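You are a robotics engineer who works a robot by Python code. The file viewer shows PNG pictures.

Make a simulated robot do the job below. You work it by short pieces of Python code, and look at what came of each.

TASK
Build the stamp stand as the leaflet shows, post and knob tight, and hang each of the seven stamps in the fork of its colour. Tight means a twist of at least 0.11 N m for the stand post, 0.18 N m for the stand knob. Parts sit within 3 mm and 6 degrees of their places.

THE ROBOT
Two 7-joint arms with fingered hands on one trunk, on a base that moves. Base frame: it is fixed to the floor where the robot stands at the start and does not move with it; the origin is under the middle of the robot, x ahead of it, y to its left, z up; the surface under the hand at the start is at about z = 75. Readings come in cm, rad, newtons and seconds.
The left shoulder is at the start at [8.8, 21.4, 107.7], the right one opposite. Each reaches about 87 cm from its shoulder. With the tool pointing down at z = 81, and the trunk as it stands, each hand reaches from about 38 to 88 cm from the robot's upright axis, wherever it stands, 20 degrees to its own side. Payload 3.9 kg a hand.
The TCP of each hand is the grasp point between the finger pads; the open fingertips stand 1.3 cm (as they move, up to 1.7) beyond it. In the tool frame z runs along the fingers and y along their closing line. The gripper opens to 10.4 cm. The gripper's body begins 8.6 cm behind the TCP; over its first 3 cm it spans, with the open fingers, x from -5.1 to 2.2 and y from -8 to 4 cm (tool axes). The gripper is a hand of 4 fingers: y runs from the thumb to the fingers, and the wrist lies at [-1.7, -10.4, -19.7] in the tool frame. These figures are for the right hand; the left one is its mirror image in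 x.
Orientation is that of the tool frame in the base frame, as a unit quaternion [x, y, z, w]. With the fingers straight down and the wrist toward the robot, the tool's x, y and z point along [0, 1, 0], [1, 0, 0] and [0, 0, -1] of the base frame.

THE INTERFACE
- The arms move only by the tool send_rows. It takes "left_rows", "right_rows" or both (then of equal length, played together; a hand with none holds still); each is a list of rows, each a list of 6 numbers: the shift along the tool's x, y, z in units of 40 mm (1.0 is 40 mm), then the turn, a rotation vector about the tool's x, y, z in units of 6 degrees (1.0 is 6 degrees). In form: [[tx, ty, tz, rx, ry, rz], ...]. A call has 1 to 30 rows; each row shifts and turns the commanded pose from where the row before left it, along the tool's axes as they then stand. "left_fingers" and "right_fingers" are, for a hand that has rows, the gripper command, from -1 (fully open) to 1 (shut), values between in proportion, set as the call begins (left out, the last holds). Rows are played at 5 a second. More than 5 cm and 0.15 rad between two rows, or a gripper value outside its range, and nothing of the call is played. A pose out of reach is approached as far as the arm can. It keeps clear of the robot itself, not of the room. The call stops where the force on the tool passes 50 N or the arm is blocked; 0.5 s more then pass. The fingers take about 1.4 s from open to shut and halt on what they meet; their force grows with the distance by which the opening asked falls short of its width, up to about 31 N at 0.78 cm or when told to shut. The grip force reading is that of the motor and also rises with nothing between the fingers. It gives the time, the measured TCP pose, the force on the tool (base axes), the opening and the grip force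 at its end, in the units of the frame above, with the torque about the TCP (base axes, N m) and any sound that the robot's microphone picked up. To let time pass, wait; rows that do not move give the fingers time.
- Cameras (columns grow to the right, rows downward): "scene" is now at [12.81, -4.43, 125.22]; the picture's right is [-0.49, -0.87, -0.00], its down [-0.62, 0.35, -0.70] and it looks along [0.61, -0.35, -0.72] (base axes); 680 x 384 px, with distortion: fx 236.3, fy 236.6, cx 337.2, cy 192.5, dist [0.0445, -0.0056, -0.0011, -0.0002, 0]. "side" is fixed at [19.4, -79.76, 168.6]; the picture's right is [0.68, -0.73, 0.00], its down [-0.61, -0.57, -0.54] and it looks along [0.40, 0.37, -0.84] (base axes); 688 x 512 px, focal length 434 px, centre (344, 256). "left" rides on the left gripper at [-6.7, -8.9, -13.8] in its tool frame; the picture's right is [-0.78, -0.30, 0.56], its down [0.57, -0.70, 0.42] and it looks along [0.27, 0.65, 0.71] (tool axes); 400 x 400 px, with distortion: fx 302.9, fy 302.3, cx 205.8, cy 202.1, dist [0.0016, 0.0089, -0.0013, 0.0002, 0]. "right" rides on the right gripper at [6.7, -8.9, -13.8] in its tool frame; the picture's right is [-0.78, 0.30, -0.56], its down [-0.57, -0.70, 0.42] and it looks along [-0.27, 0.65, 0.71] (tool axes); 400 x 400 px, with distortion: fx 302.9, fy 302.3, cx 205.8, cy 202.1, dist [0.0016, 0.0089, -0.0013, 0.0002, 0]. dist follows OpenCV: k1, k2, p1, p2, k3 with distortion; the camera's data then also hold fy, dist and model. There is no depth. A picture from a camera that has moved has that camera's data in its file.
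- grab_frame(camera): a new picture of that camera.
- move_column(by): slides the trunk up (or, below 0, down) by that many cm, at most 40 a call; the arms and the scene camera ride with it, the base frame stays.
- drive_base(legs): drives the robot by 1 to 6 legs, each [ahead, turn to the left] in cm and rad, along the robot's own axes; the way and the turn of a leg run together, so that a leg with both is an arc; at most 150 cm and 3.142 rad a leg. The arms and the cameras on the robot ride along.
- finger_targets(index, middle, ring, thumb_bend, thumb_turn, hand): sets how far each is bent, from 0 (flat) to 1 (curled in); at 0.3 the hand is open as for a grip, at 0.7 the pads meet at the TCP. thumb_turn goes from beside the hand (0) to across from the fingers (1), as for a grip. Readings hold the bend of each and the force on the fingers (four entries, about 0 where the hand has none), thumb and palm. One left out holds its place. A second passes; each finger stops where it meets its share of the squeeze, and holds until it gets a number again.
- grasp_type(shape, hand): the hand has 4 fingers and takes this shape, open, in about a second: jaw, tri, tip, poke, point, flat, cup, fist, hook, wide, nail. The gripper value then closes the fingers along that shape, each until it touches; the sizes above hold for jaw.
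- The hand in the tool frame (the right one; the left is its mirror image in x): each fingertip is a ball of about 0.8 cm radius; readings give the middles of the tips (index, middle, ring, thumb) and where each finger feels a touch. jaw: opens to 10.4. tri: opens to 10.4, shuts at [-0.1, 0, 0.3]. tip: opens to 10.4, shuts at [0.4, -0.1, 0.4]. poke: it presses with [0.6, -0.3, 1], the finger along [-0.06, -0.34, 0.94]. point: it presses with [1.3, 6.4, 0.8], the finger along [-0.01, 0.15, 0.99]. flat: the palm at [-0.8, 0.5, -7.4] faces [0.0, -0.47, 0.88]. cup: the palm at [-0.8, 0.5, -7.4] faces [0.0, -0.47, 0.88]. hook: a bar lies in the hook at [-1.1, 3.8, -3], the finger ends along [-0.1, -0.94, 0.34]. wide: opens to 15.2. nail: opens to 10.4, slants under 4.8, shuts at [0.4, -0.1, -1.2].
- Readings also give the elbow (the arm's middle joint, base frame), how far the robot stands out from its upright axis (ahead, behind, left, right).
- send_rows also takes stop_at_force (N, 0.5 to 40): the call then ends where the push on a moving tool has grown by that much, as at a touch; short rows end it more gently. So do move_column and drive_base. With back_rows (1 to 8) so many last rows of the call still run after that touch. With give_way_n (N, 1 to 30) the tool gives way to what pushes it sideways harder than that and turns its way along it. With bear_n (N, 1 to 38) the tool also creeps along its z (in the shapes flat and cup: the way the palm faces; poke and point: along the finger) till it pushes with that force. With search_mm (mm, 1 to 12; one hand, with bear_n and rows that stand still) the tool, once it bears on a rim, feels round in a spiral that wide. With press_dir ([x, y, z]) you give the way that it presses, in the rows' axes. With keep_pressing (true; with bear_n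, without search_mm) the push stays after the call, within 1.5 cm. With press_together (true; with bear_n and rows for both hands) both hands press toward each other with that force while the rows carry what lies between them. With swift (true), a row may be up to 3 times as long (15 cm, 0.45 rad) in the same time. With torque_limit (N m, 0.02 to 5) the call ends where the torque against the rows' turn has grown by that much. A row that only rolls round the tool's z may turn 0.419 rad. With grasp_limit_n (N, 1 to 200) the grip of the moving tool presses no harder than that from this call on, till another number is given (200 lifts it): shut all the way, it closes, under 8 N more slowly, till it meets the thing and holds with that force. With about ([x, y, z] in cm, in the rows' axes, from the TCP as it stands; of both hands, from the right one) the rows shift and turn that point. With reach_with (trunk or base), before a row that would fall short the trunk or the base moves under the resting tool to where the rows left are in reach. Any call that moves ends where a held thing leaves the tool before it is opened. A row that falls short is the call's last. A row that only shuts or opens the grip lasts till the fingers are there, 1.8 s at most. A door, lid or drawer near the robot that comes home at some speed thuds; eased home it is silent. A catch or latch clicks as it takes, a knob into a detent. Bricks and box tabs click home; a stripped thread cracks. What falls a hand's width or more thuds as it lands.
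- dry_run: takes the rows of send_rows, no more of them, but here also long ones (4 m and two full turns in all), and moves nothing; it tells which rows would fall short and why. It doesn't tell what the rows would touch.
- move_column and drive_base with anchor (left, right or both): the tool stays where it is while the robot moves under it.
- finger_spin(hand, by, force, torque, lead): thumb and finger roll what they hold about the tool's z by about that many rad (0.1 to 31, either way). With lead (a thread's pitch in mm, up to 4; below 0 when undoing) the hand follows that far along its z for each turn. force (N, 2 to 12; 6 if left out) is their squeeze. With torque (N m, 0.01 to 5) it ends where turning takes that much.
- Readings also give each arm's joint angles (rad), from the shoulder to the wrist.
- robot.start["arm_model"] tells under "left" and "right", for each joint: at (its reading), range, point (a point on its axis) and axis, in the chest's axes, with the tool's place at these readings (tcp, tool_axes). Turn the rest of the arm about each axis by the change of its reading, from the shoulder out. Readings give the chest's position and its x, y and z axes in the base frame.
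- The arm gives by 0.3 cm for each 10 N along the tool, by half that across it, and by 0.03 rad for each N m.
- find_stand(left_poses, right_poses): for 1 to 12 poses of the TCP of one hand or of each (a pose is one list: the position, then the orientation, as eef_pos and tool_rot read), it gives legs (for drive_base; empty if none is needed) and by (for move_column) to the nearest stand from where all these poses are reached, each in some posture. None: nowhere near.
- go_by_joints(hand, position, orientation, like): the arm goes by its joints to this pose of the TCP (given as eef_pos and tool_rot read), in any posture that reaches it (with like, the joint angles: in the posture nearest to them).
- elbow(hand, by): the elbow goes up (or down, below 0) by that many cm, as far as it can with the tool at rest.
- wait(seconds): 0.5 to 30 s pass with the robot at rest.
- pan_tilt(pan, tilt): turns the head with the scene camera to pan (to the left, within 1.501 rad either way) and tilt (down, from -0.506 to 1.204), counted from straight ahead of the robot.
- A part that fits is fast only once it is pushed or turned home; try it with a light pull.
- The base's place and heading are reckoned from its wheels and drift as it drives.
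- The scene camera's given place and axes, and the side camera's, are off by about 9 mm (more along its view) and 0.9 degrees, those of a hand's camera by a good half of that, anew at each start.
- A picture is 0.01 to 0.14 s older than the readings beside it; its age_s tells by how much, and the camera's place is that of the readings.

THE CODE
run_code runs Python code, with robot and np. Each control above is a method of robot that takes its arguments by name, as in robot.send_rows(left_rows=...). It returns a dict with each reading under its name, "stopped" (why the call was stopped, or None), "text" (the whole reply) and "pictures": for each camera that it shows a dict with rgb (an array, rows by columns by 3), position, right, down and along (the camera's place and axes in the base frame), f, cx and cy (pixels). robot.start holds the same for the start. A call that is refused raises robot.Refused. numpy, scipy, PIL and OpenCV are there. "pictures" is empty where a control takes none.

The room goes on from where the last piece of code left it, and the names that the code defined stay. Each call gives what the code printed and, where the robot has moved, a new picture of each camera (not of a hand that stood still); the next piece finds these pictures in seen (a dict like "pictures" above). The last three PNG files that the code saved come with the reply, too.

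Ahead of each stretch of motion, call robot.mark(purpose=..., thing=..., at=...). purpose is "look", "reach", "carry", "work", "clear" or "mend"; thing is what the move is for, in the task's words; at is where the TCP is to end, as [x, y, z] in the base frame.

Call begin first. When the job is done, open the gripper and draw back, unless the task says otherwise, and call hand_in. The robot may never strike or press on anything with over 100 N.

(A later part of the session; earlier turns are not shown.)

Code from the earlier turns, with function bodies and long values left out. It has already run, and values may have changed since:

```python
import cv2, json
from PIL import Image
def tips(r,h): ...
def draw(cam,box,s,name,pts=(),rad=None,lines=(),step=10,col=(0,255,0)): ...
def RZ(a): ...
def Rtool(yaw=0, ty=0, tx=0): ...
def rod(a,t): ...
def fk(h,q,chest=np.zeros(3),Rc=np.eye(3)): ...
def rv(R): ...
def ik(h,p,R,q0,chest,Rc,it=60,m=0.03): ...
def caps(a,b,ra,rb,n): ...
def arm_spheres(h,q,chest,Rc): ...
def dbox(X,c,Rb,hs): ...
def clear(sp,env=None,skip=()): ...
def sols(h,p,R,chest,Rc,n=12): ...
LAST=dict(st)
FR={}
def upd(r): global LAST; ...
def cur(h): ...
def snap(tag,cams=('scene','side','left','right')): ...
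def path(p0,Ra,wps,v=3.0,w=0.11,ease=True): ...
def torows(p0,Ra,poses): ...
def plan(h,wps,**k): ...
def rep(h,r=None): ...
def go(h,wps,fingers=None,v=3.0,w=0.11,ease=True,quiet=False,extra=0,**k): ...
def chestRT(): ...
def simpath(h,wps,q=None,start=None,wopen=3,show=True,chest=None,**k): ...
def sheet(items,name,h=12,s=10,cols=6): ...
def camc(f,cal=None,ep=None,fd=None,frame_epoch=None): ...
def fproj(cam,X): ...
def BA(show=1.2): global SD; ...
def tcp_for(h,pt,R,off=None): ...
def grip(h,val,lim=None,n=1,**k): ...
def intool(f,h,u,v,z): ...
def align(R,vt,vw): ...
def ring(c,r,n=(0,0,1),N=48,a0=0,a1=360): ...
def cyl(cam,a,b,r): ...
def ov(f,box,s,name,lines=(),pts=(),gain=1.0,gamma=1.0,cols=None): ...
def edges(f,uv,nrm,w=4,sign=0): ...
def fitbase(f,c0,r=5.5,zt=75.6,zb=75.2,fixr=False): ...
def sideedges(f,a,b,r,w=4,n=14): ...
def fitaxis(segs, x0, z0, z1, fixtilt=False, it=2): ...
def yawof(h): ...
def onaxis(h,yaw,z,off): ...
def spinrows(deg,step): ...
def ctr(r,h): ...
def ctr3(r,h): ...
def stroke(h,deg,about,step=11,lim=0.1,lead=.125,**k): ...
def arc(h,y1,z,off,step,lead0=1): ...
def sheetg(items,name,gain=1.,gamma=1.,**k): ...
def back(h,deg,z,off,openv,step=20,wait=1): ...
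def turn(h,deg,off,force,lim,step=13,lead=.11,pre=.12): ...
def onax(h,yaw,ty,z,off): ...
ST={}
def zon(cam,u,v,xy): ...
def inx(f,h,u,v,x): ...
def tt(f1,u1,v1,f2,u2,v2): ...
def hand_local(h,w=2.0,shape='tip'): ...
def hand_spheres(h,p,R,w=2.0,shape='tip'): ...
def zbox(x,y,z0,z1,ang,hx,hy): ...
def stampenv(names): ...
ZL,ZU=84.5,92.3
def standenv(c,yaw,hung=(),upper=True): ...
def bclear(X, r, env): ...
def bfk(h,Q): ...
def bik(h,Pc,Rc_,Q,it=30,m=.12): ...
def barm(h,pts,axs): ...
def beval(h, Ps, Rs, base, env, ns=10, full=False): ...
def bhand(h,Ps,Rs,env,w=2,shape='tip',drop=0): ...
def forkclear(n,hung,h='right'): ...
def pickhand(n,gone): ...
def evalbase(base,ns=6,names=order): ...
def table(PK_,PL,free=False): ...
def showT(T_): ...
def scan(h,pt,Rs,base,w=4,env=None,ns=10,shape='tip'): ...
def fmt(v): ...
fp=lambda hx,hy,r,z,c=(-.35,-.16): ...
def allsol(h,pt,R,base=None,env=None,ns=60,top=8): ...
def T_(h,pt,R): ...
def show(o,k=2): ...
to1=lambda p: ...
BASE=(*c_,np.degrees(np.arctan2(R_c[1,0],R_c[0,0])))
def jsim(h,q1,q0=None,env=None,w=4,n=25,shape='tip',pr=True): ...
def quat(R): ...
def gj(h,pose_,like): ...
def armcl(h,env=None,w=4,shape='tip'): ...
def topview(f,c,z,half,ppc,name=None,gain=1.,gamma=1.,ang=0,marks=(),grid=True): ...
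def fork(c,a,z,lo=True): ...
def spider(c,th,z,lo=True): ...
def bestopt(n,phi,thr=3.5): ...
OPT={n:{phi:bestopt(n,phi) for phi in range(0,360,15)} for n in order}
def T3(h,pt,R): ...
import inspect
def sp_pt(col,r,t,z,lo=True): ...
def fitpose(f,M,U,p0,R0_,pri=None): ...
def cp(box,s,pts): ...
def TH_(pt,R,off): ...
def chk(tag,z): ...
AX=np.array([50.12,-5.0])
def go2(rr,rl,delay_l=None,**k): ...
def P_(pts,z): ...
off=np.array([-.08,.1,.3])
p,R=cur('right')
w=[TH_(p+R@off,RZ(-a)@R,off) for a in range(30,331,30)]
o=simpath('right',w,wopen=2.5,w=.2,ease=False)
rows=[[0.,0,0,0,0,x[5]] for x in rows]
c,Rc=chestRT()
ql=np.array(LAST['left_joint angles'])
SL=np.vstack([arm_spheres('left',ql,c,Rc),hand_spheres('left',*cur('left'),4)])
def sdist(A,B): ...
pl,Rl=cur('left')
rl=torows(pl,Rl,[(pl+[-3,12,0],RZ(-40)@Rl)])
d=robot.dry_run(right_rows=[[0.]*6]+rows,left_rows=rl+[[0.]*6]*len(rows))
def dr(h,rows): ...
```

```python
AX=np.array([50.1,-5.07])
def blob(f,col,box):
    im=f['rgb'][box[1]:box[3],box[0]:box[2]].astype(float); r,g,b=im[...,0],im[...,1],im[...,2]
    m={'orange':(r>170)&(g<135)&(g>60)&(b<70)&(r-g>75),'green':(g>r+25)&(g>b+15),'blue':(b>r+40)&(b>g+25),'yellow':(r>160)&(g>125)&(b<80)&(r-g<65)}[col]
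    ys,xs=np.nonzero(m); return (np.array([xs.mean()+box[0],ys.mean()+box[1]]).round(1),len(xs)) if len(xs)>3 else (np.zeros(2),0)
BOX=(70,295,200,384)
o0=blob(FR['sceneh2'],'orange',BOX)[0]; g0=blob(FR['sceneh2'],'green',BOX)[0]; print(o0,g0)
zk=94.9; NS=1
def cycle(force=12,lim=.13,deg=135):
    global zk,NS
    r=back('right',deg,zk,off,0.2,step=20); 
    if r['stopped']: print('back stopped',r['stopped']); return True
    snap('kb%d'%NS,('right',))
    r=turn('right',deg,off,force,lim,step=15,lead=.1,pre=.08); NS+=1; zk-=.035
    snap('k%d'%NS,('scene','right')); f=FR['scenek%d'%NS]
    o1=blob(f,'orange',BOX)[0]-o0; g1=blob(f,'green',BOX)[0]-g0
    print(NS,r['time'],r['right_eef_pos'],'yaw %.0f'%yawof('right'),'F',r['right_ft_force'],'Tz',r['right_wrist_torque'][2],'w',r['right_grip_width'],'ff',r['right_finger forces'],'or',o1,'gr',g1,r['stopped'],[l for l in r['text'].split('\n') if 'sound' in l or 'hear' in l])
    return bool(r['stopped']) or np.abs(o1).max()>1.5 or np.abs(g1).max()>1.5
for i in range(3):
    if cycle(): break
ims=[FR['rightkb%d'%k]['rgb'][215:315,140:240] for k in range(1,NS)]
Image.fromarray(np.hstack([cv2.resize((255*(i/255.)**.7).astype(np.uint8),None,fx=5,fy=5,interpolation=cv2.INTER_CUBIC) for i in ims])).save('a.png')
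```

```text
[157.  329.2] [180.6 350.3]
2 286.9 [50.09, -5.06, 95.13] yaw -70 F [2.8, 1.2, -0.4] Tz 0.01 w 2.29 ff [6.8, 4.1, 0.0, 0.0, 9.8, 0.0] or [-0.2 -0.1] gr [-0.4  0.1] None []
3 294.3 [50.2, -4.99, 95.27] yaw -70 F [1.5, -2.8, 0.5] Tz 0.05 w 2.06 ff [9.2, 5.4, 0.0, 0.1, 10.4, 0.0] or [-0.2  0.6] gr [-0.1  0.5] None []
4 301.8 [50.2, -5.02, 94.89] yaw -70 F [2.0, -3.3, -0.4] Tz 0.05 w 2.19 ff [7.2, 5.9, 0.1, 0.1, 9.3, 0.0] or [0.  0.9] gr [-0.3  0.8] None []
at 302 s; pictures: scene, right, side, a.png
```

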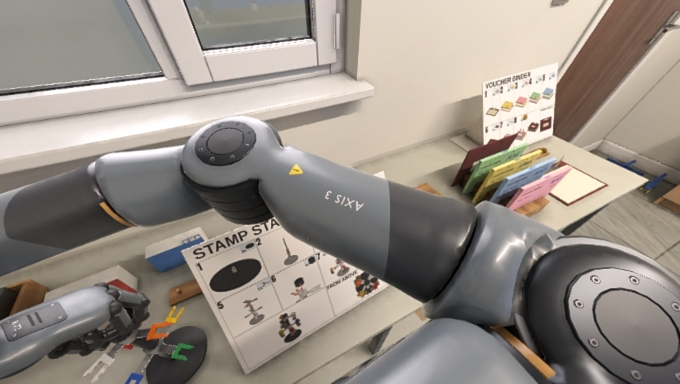

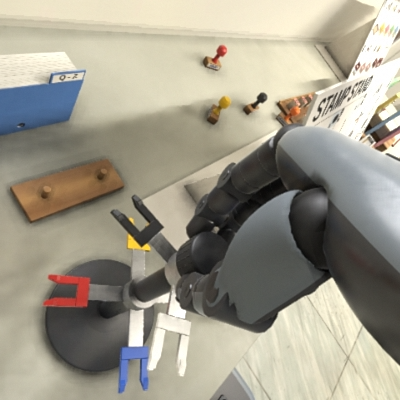

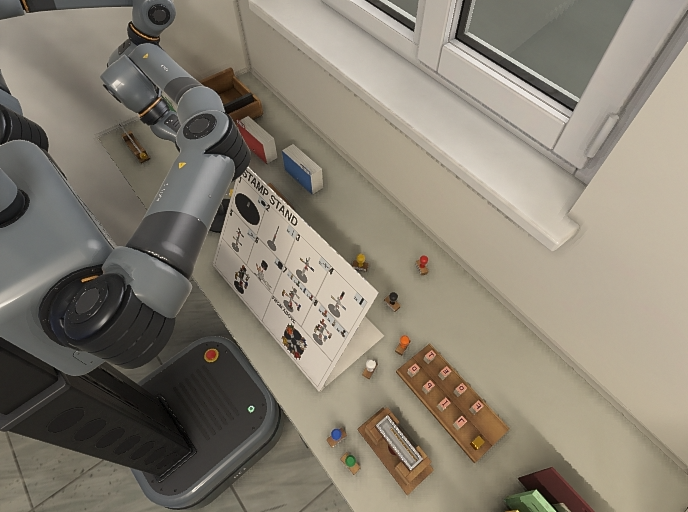

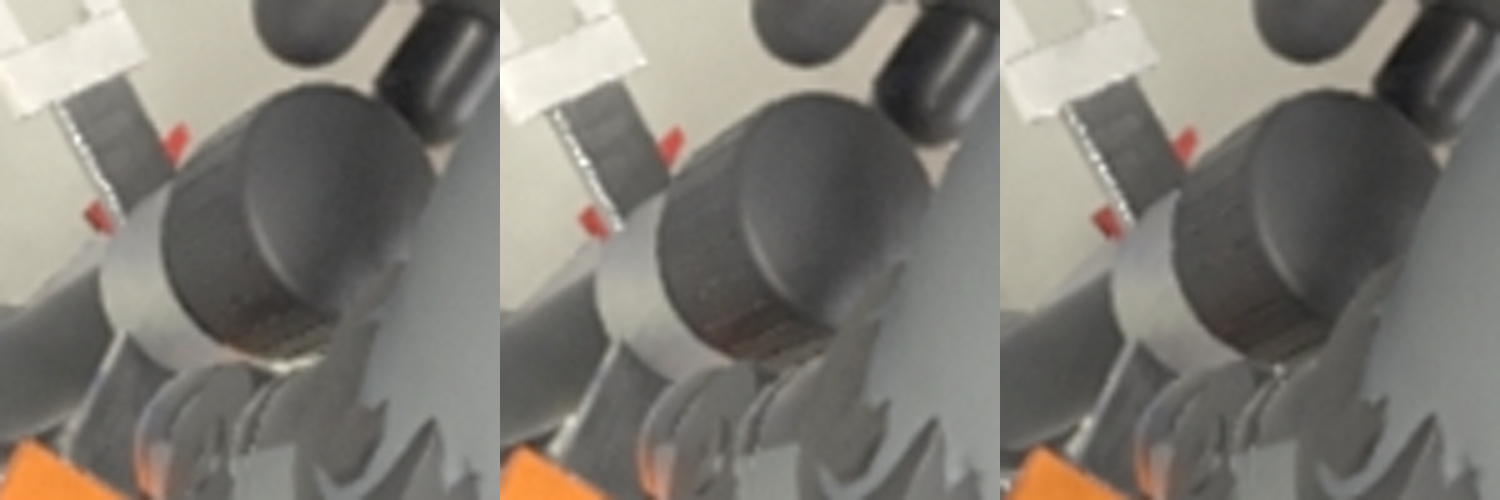

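```python
off=np.array([-.13,.02,.3])
b0=fitbase('sceneh0',AX,zt=75.6,zb=75.1)[0]; AX0=np.array([50.1,-5.07])
def reax():
    global AX
    b=fitbase('scenek%d'%NS,AX,zt=75.6,zb=75.1)[0]; AX=AX0+b-b0; return AX
print(b0,reax())
for i in range(3):
    s=cycle(); print('  AX',reax())
    if s: break
def strip(ks):
    ims=[FR['rightkb%d'%k]['rgb'][215:315,140:240] for k in ks]
    Image.fromarray(np.hstack([cv2.resize((255*(i/255.)**.7).astype(np.uint8),None,fx=5,fy=5,interpolation=cv2.INTER_CUBIC) for i in ims])).save('a.png')
strip(range(NS-3,NS))
```

```text
[50.02 -4.94] [50.08 -5.06]
5 309.2 [50.27, -4.9, 95.17] yaw -70 F [3.3, -2.1, 2.2] Tz 0.03 w 2.05 ff [7.7, 7.1, 0.1, 0.0, 10.1, 0.0] or [-0.9  2.7] gr [-0.2  1.5] None []
  AX [50.09 -5.05]
at 309 s; pictures: scene, side, a.png
```

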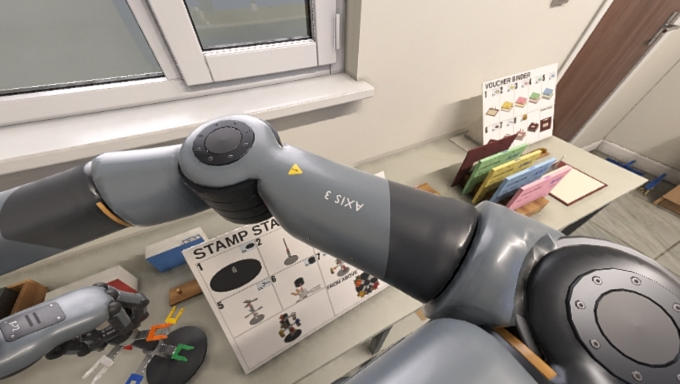

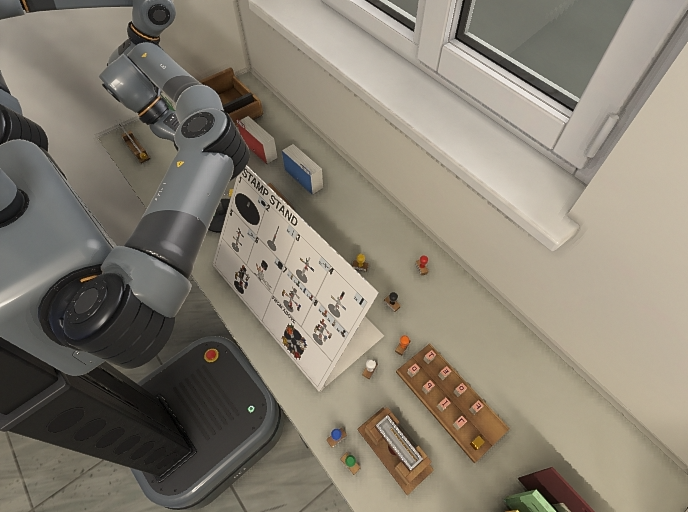

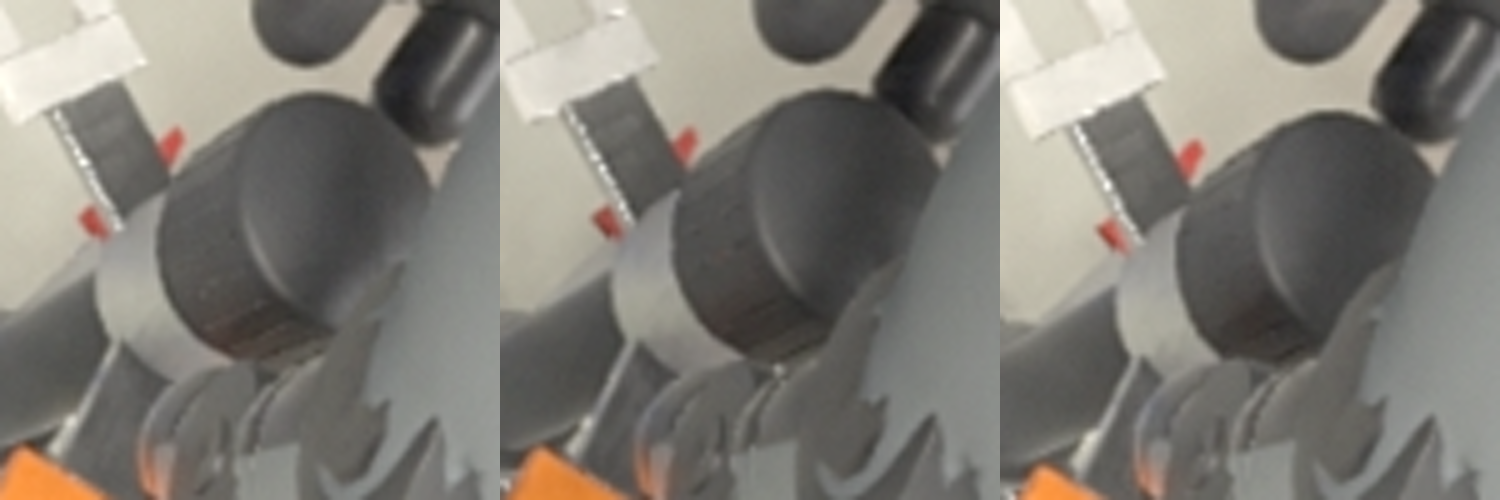

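```python
def cycle(force=12,lim=.13,deg=133,bdeg=None,step=13,pre=.1):
    global zk,NS,o0,g0
    r=back('right',bdeg or deg,zk,off,0.2,step=20); 
    if r['stopped']: print('back stopped',r['stopped']); return True
    snap('kb%d'%NS,('right','scene')); f=FR['scenekb%d'%NS]
    r=turn('right',deg,off,force,lim,step=step,lead=.1,pre=pre); NS+=1; zk-=.03
    snap('k%d'%NS,('scene','right')); f=FR['scenek%d'%NS]
    o1=blob(f,'orange',BOX)[0]-o0; g1=blob(f,'green',BOX)[0]-g0; o0=o0+o1; g0=g0+g1
    print(NS,r['time'],r['right_eef_pos'],'yaw %.0f'%yawof('right'),'F',r['right_ft_force'],'Tz',r['right_wrist_torque'][2],'w',r['right_grip_width'],'ff',r['right_finger forces'],'or',o1,'gr',g1,r['stopped'],[l for l in r['text'].split('\n') if 'sound' in l or 'hear' in l])
    return bool(r['stopped']) or np.abs(o1).max()>4 or np.abs(g1).max()>4
o0=blob(FR['scenek5'],'orange',BOX)[0]; g0=blob(FR['scenek5'],'green',BOX)[0]
off=np.array([-.1,.05,.3]); AX0=np.array([50.17,-5.12]); reax()
for i in range(3):
    s=cycle(bdeg=137 if i==0 else None); print('  AX',reax())
    if s: break
strip(range(NS-3,NS))
```

```text
6 316.9 [50.1, -5.04, 94.91] yaw -66 F [3.2, -2.1, 2.5] Tz 0.04 w 2.0 ff [8.1, 6.4, 0.0, 0.1, 10.5, 0.2] or [ 1.8 -0.9] gr [ 0.8 -0.2] None []
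  AX [50.17 -5.13]
7 325.2 [50.16, -4.96, 94.8] yaw -66 F [1.9, -1.7, 0.3] Tz 0.06 w 2.15 ff [8.1, 5.4, 0.1, 0.1, 10.2, 0.0] or [ 0.3 -0.4] gr [ 0.3 -0.2] None []
  AX [50.14 -5.13]
8 332.8 [50.09, -5.13, 94.97] yaw -66 F [-2.1, -1.3, -0.7] Tz -0.01 w 2.03 ff [6.6, 6.2, 0.0, 0.0, 11.1, 0.1] or [ 0.3 -0.5] gr [-0.2 -0.1] None []
  AX [50.13 -5.11]
at 333 s; pictures: scene, right, side, a.png
```

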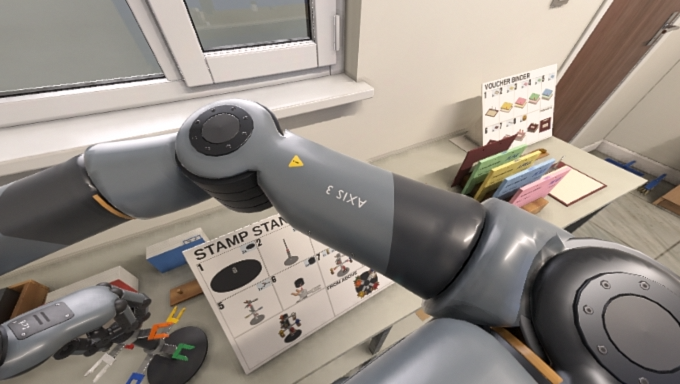

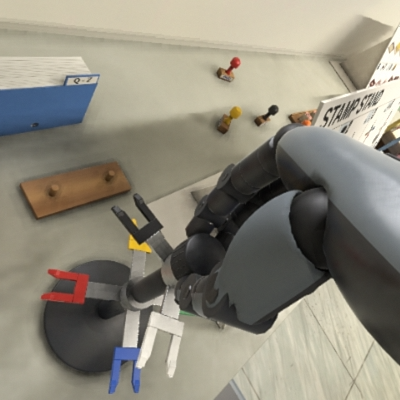

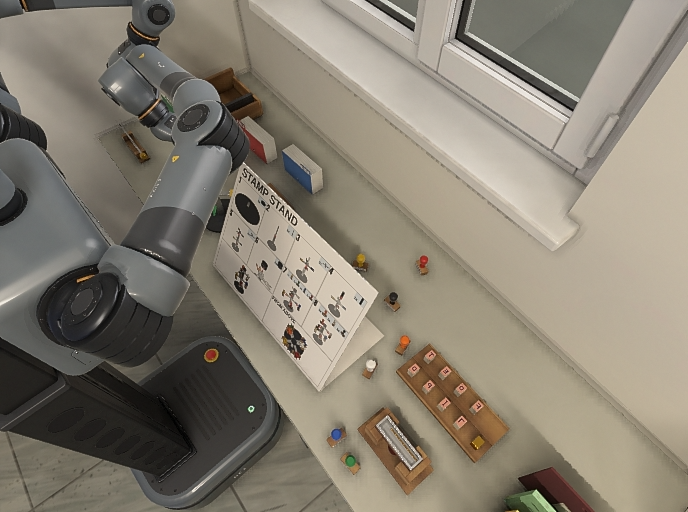

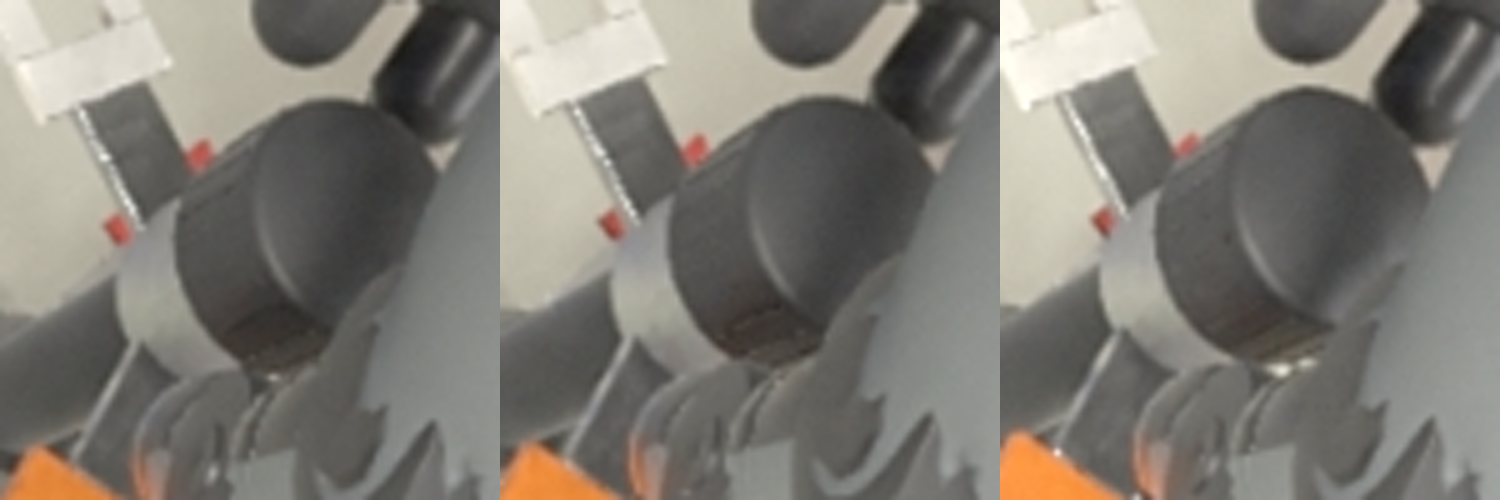

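```python
for i in range(5):
    s=cycle(); print('  AX',reax())
    if s: break
strip(range(NS-3,NS))
```

```text
9 340.3 [50.26, -4.98, 94.9] yaw -66 F [-2.2, -3.0, 1.2] Tz 0.03 w 1.76 ff [8.4, 5.4, 0.0, 0.1, 11.7, 0.0] or [-2.8  2. ] gr [-1.6  1.7] None []
  AX [50.08 -5.02]
10 347.7 [50.21, -4.99, 94.84] yaw -66 F [-2.2, -1.8, -0.2] Tz 0.02 w 2.16 ff [5.8, 5.4, 0.1, 0.0, 10.0, 0.0] or [-0.9  0.3] gr [-1.3  0.4] None []
  AX [50.03 -4.98]
11 355.3 [50.12, -4.8, 94.72] yaw -66 F [-2.4, -2.0, -0.2] Tz 0.06 w 2.2 ff [4.1, 6.5, 0.0, 0.0, 8.3, 0.1] or [-1.4  4.9] gr [-1.9  4.5] None []
  AX [49.77 -4.73]
at 355 s; pictures: scene, right, side, a.png
```

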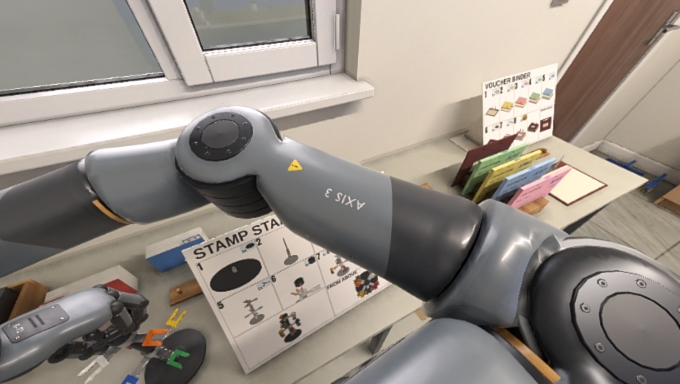

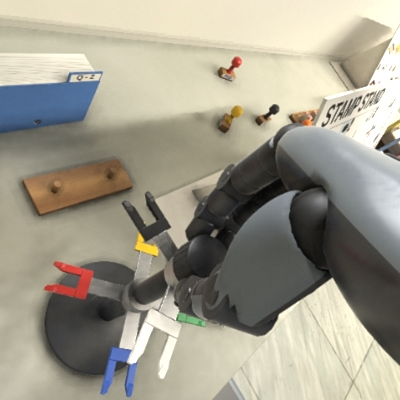

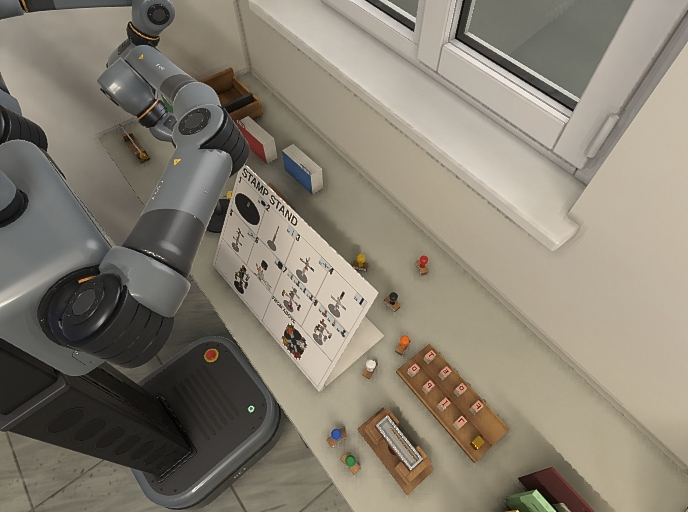

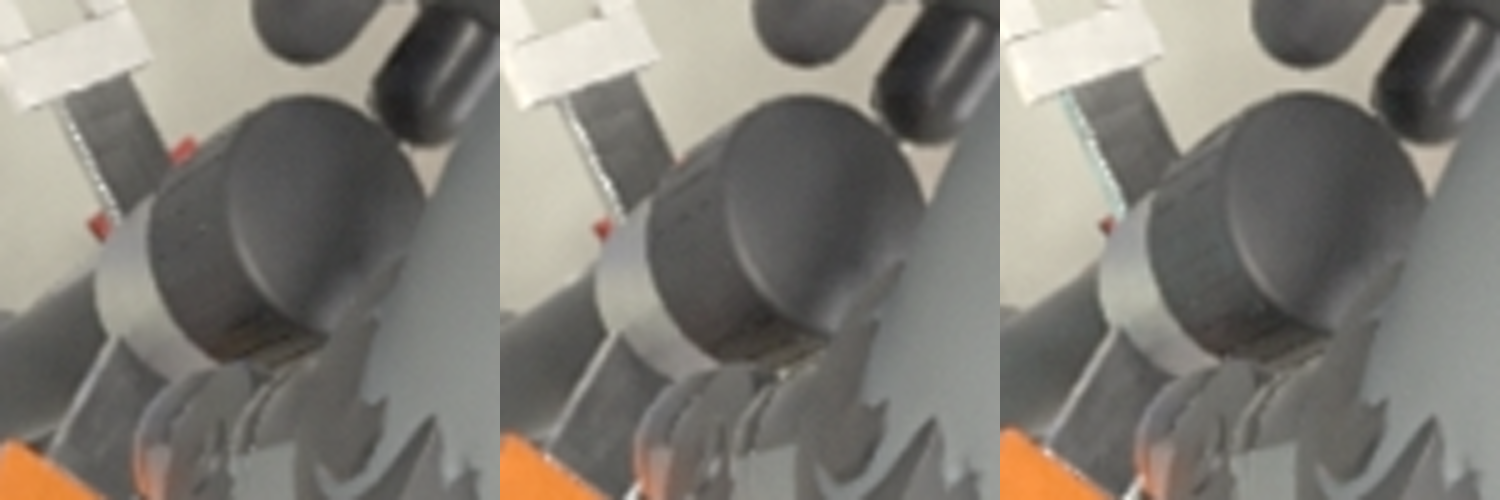

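```python
r=back('right',133,zk,off,0.2,step=20); rep('right')
snap('kb%d'%NS,('right','scene'))
b=fitbase('scenekb%d'%NS,AX,zt=75.6,zb=75.1)[0]; print(AX,AX0+b-b0)
strip(range(NS-2,NS+1))
f=FR['rightkb%d'%NS]; cr=camc(f)
ov(f,np.array([140,215,240,315]),9,'b.png',gamma=.65,lines=cyl(cr,np.r_[AX,93.57],np.r_[AX,95.29],1.42)+cyl(cr,np.r_[AX,93.57],np.r_[AX,92.02],1.3))
```

```text
right t 358.8 pos [49.68 -4.75 94.91] z [-0.004, 0.003, -1.0] yaw 67.2 F [-0.3, -0.5, -0.3] T [0.02, -0.01, 0.0] w 4.24 gf 0.0 stop None
   tips [[0.92, 2.75, 0.36], [-1.09, 2.81, 0.44], [-2.98, -0.72, -5.43], [-0.03, -3.01, 0.34]] ff [0.0, 0.1, 0.1, 0.0, 0.0, 0.1] q [1.751, 0.534, -1.553, 1.747, -1.607, 0.679, -2.752] chest [10.41, -20.88, 116.11]
[49.77 -4.73] [49.71 -4.74]
at 359 s; pictures: scene, right, side, a.png, b.png
```

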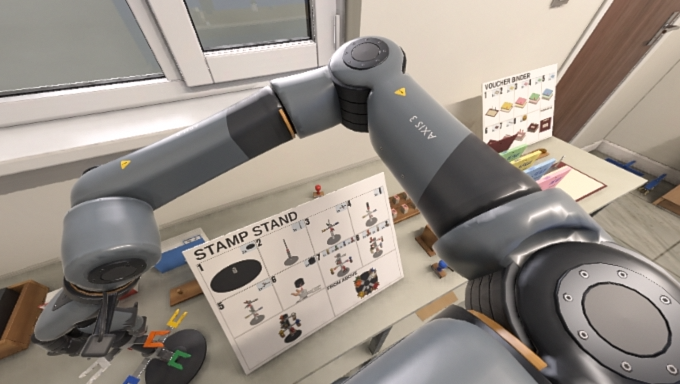

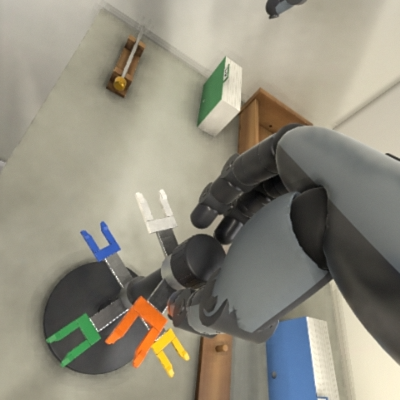

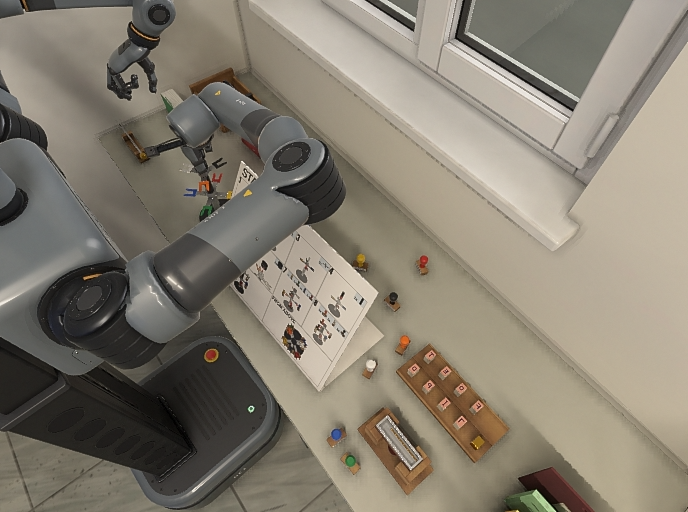

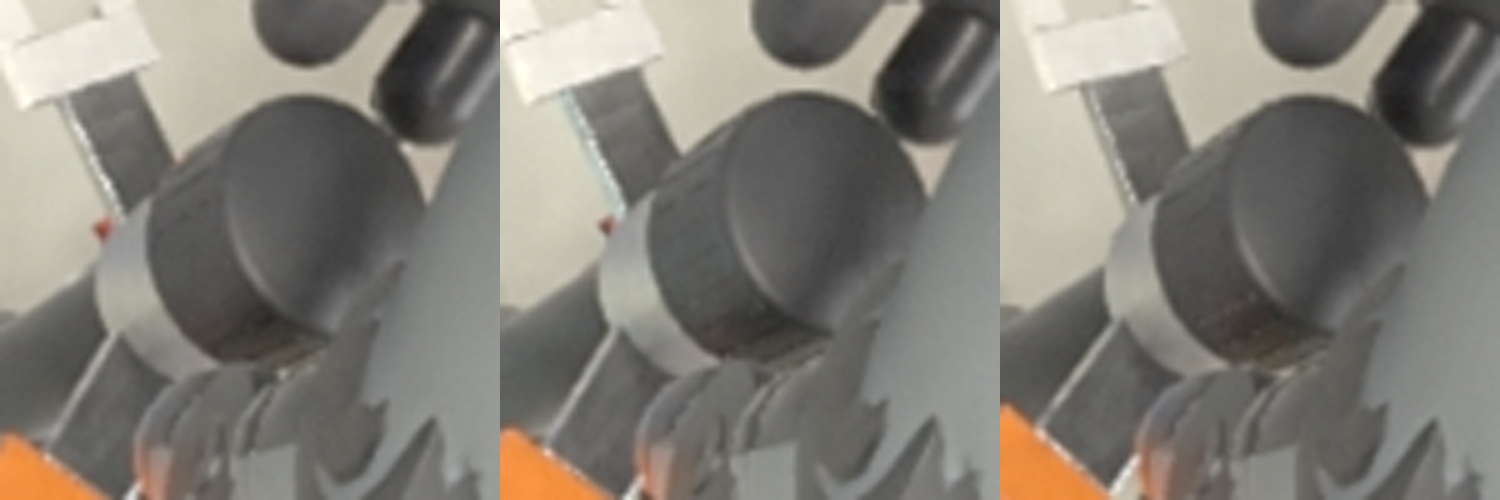

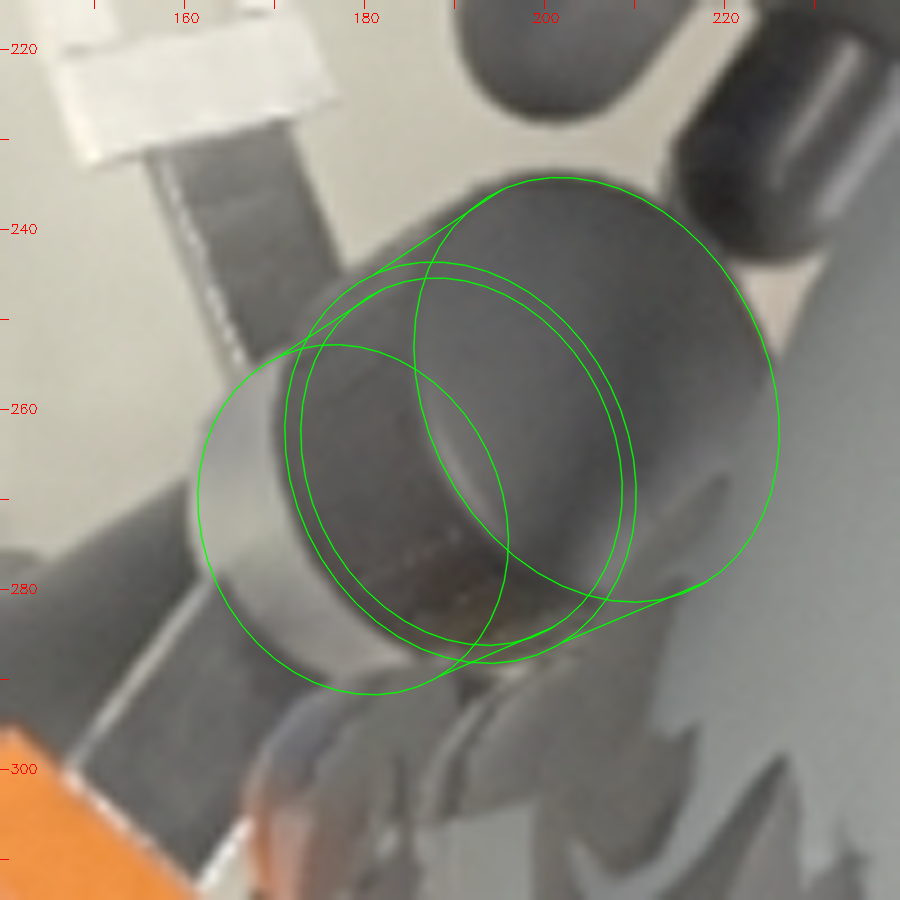

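```python
r=grip('right',1,26,n=4); print(r.get('right_touch'),ctr3(LAST,'right'))
def tight(deg,step=4,press=10,lim=.2,still=0):
    p,R=cur('right')
    rows=[[0.]*6]*still+[[0,0,0,0,0,step/6]]*int(round(deg/step))+[[0.]*6]*2
    r=upd(robot.send_rows(right_rows=rows,about=[float(x) for x in off],bear_n=press,torque_limit=lim,keep_pressing=True))
    print(r['time'],r['right_eef_pos'],'yaw %.1f'%yawof('right'),'F',r['right_ft_force'],'T',r['right_wrist_torque'],'ff',r['right_finger forces'],r['right_fingertips'],r['stopped'],[l for l in r['text'].split('\n') if 'sound' in l or 'hear' in l or 'crack' in l])
    return r
def look(tag):
    global o0,g0
    snap(tag,('scene','right')); f=FR['scene'+tag]
    o1=blob(f,'orange',BOX)[0]-o0; g1=blob(f,'green',BOX)[0]-g0; o0=o0+o1; g0=g0+g1; print('  or',o1,'gr',g1,fitbase('scene'+tag,AX,zt=75.6,zb=75.1)[0]-b0+AX0)
look('t0')
r=tight(48,still=2); look('t1')
```

```text
right t 360.9 pos [49.64 -4.71 94.87] z [-0.007, 0.004, -1.0] yaw 66.9 F [0.5, -0.3, -1.4] T [0.0, -0.03, -0.03] w 2.03 gf 18.0 stop None
   tips [[0.77, 1.61, 0.42], [-1.09, 1.73, 0.28], [-2.97, -0.66, -5.9], [-0.08, -2.11, 0.23]] ff [8.4, 8.3, 0.0, 0.1, 16.4, 0.0] q [1.749, 0.532, -1.553, 1.745, -1.607, 0.679, -2.747] chest [10.38, -20.85, 116.11]
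[[0.47, 1.19, 0.39], [-1.04, 1.21, 0.34], None, [-0.13, -1.51, 0.23]] [-0.3  -0.06  0.32]
  or [0.7 1.1] gr [1.1 0.5] [49.72 -4.76]
366.2 [49.69, -4.47, 94.78] yaw 19.5 F [1.1, -1.1, 9.4] T [0.01, -0.04, 0.19] ff [16.4, 13.1, 0.0, 0.1, 24.9, 0.1] [[0.78, 1.46, 0.43], [-1.08, 1.59, 0.31], [-3.04, -0.47, -6.33], [-0.05, -2.05, 0.17]] None []
  or [-2.   3.2] gr [-0.1  0. ] [49.73 -4.76]
at 366 s; pictures: scene, right, side
```

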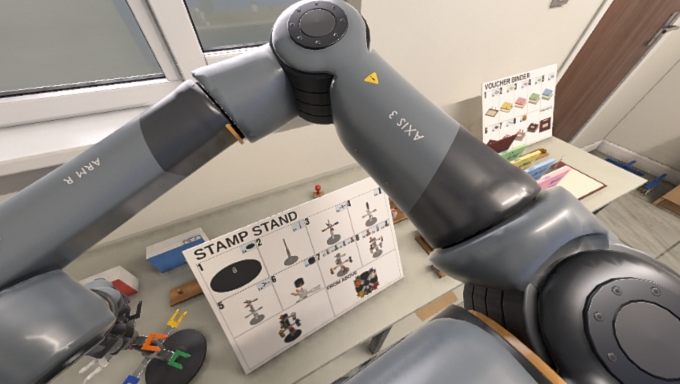

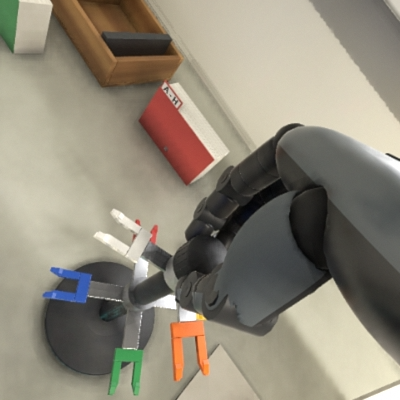

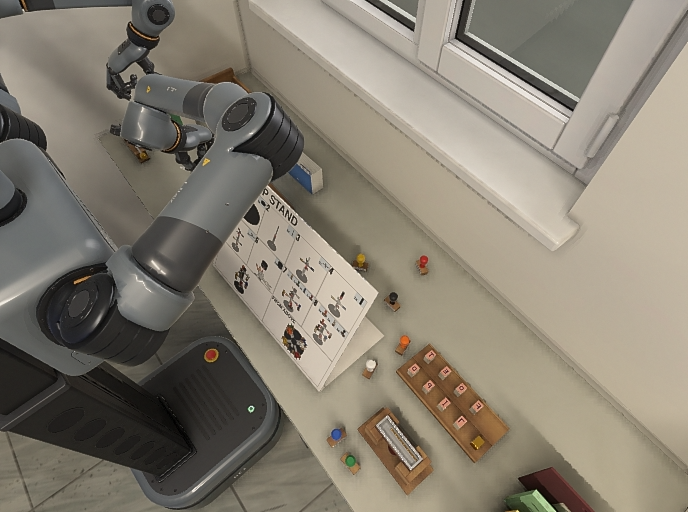

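```python
def holdT(n=3):
    out=[]
    for i in range(n):
        r=upd(robot.wait(seconds=.5)); out.append(np.r_[r['right_ft_force'],r['right_wrist_torque']])
    print(np.array(out)); return np.array(out).mean(0)
holdT(3)
f=FR['rightt1']
ov(f,np.array([30,190,240,400]),5,'a.png',gamma=.8)
```

```text
[[ 0.2   0.    9.    0.01 -0.04  0.17]
 [ 0.7  -0.7   9.5   0.01 -0.06  0.21]
 [-1.1  -1.    9.7   0.03 -0.03  0.21]]
at 368 s; pictures: scene, side, a.png
```

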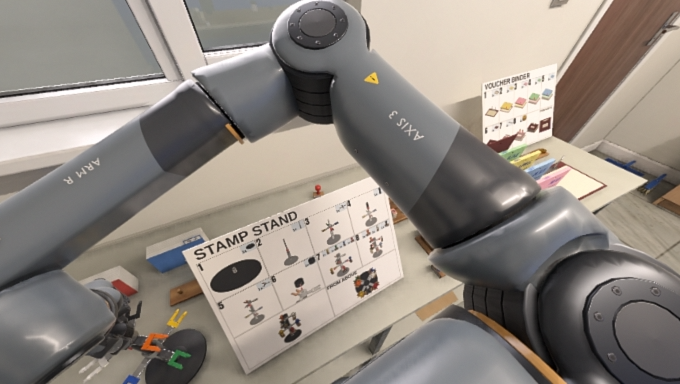

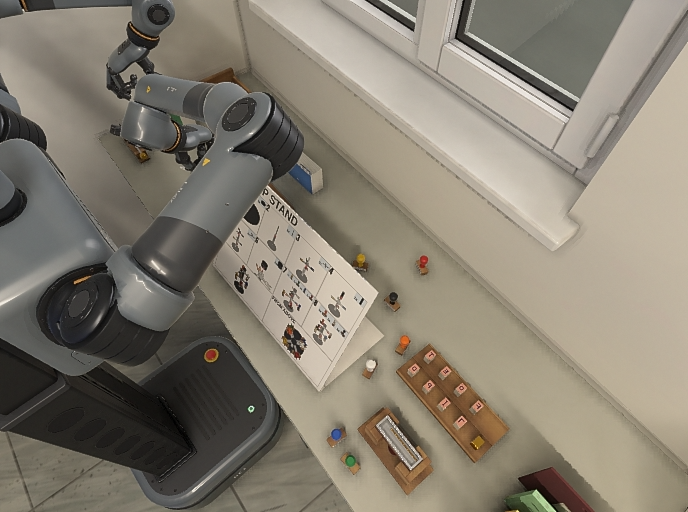

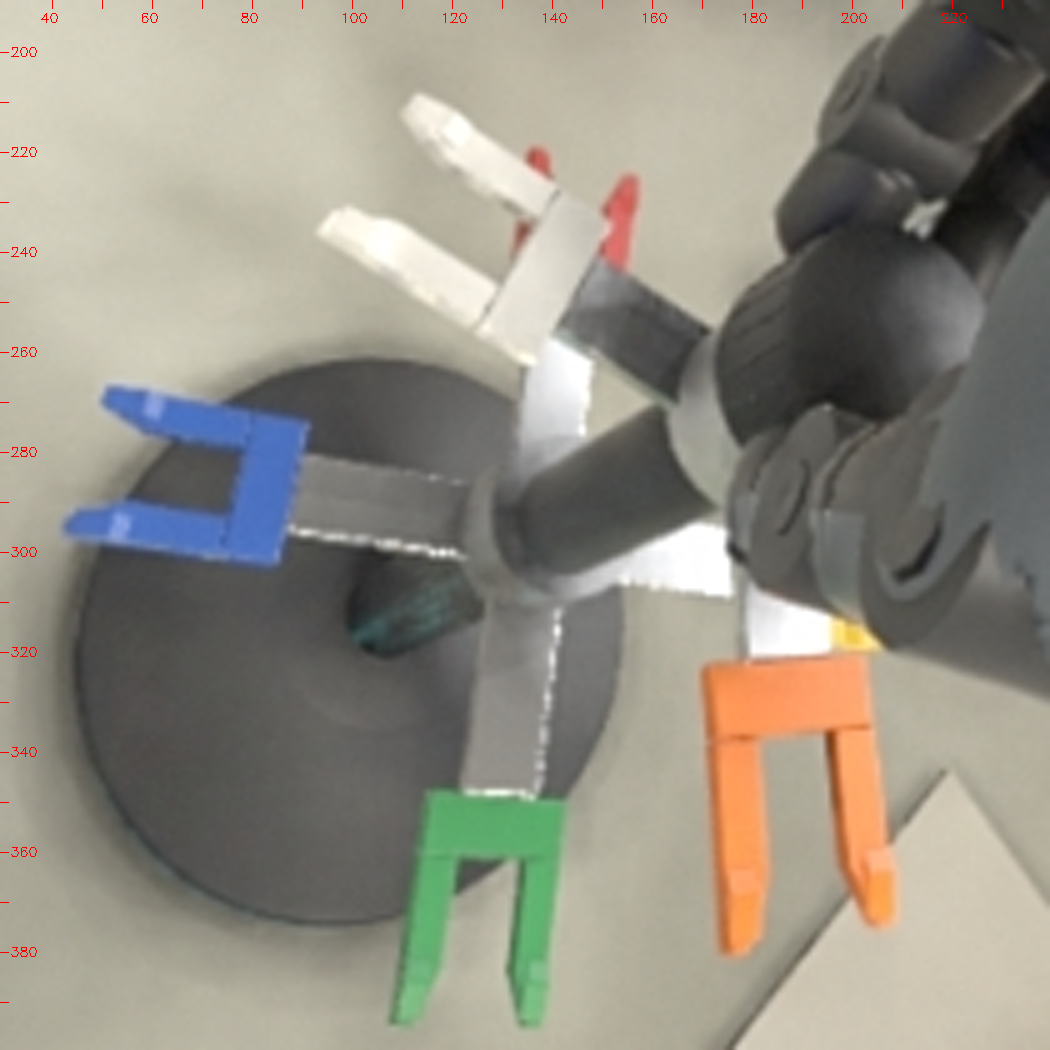

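```python
r=tight(6,step=2,press=13,lim=.3); m=holdT(2); look('t2')
```

```text
369.0 [49.68, -4.46, 94.73] yaw 13.4 F [1.3, -0.8, 13.5] T [0.01, -0.12, 0.25] ff [15.7, 14.7, 0.0, 0.0, 24.5, 0.0] [[0.78, 1.46, 0.43], [-1.08, 1.59, 0.31], [-3.04, -0.47, -6.33], [0.04, -2.06, 0.24]] None []
[[-0.1  -0.6  13.2   0.   -0.06  0.24]
 [ 0.8  -2.3  14.2   0.02 -0.07  0.24]]
  or [-0.5  0.6] gr [-0.3  0.2] [49.74 -4.77]
at 370 s; pictures: scene, right, side
```

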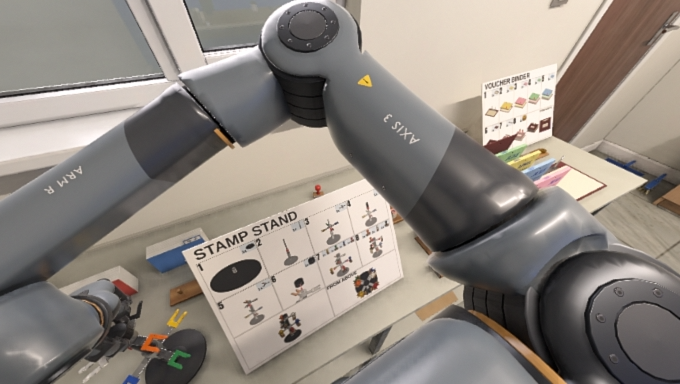

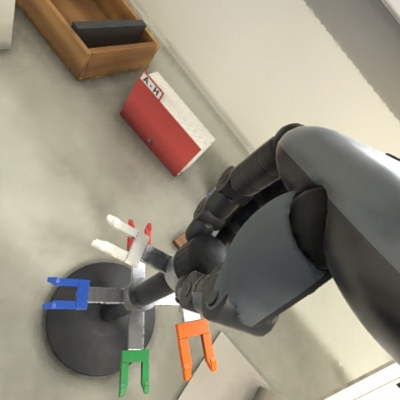

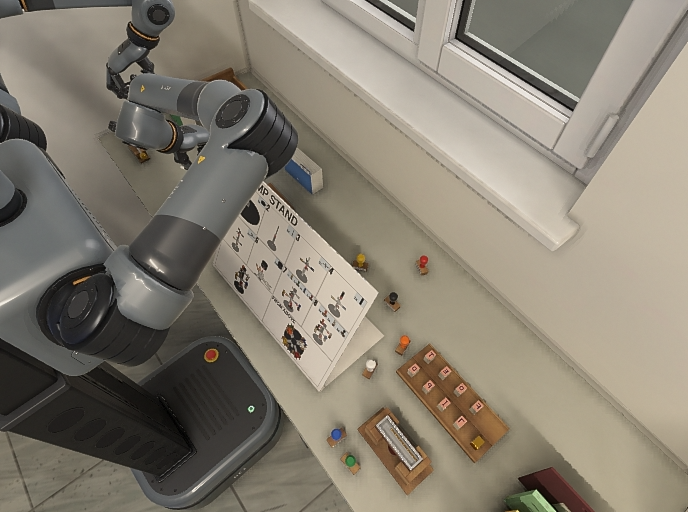

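```python
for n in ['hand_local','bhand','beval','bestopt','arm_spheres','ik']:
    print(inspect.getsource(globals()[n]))
print(type(OPT), list(OPT.keys())[:10] if hasattr(OPT,'keys') else len(OPT)); print(ZL,ZU,BASE); print(ST)
f=FR['rightt2']
ov(f,np.array([30,190,240,400]),5,'a.png',gamma=.8)
```

```text
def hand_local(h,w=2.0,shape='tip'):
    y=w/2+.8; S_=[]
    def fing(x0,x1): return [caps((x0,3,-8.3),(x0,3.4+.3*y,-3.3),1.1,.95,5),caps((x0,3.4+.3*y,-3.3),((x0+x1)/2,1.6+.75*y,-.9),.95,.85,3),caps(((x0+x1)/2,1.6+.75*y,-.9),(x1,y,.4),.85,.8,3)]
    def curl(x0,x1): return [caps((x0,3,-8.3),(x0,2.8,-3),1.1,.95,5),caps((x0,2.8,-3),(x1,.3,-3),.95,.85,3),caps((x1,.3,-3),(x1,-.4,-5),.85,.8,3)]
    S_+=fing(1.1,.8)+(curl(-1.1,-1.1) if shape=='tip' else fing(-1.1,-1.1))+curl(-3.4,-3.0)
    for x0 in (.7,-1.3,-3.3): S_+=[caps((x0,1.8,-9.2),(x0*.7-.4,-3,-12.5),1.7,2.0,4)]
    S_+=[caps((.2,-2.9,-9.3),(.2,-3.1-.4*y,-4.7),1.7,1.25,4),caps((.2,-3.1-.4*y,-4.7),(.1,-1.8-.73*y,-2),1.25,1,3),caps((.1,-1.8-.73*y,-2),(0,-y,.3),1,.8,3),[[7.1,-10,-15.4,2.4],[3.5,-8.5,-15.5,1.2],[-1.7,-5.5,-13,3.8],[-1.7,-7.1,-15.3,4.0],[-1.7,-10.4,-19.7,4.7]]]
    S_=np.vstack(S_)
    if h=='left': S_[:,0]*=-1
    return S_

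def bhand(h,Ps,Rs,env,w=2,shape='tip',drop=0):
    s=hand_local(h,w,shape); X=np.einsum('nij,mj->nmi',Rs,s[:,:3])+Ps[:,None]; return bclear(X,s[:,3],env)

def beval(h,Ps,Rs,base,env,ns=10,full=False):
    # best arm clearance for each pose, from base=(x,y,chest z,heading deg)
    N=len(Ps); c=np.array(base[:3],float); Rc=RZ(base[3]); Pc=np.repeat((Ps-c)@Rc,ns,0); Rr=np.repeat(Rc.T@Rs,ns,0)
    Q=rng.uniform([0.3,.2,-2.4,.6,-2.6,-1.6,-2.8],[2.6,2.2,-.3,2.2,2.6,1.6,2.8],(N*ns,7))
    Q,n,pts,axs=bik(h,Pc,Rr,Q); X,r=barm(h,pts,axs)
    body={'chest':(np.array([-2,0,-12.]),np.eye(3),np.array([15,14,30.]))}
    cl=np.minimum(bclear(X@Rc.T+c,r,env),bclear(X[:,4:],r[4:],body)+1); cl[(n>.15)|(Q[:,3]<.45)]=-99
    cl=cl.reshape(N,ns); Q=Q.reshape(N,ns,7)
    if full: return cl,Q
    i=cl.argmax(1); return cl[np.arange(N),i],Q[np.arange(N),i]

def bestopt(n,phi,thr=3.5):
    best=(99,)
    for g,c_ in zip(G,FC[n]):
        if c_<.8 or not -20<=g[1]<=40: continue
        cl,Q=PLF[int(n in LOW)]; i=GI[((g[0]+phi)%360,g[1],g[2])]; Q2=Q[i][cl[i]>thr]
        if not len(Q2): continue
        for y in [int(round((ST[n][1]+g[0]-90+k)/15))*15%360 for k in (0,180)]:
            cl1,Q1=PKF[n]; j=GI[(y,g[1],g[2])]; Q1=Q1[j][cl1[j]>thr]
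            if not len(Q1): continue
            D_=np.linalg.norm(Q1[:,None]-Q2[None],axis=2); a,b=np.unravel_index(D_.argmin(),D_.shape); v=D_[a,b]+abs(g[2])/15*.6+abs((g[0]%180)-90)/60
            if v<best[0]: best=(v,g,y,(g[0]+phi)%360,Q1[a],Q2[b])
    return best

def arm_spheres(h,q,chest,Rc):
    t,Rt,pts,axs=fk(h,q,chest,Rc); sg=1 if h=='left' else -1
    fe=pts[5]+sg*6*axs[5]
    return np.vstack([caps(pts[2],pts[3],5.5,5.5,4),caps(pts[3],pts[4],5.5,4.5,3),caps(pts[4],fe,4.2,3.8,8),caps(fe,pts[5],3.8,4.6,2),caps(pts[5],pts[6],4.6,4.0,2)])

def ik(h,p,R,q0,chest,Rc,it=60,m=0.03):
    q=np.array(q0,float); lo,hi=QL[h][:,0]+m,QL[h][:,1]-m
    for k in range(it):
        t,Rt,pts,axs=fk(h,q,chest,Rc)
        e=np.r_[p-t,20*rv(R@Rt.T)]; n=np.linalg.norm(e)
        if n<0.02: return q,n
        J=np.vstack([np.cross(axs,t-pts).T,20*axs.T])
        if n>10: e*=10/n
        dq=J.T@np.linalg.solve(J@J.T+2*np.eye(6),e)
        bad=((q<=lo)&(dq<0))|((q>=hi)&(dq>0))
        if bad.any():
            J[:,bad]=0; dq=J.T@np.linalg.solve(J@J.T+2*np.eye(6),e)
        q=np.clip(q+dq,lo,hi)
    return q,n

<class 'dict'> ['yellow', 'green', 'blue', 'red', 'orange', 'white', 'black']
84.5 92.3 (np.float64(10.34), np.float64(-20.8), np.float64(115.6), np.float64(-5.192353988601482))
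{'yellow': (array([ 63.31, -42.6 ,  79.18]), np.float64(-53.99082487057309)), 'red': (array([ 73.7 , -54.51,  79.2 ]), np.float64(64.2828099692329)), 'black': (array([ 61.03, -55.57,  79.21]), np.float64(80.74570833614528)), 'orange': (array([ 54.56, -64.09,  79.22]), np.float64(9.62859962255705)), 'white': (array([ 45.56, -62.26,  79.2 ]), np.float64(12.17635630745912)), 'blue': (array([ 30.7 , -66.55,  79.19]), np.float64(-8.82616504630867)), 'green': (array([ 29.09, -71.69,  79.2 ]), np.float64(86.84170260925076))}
at 370 s; pictures: a.png
```

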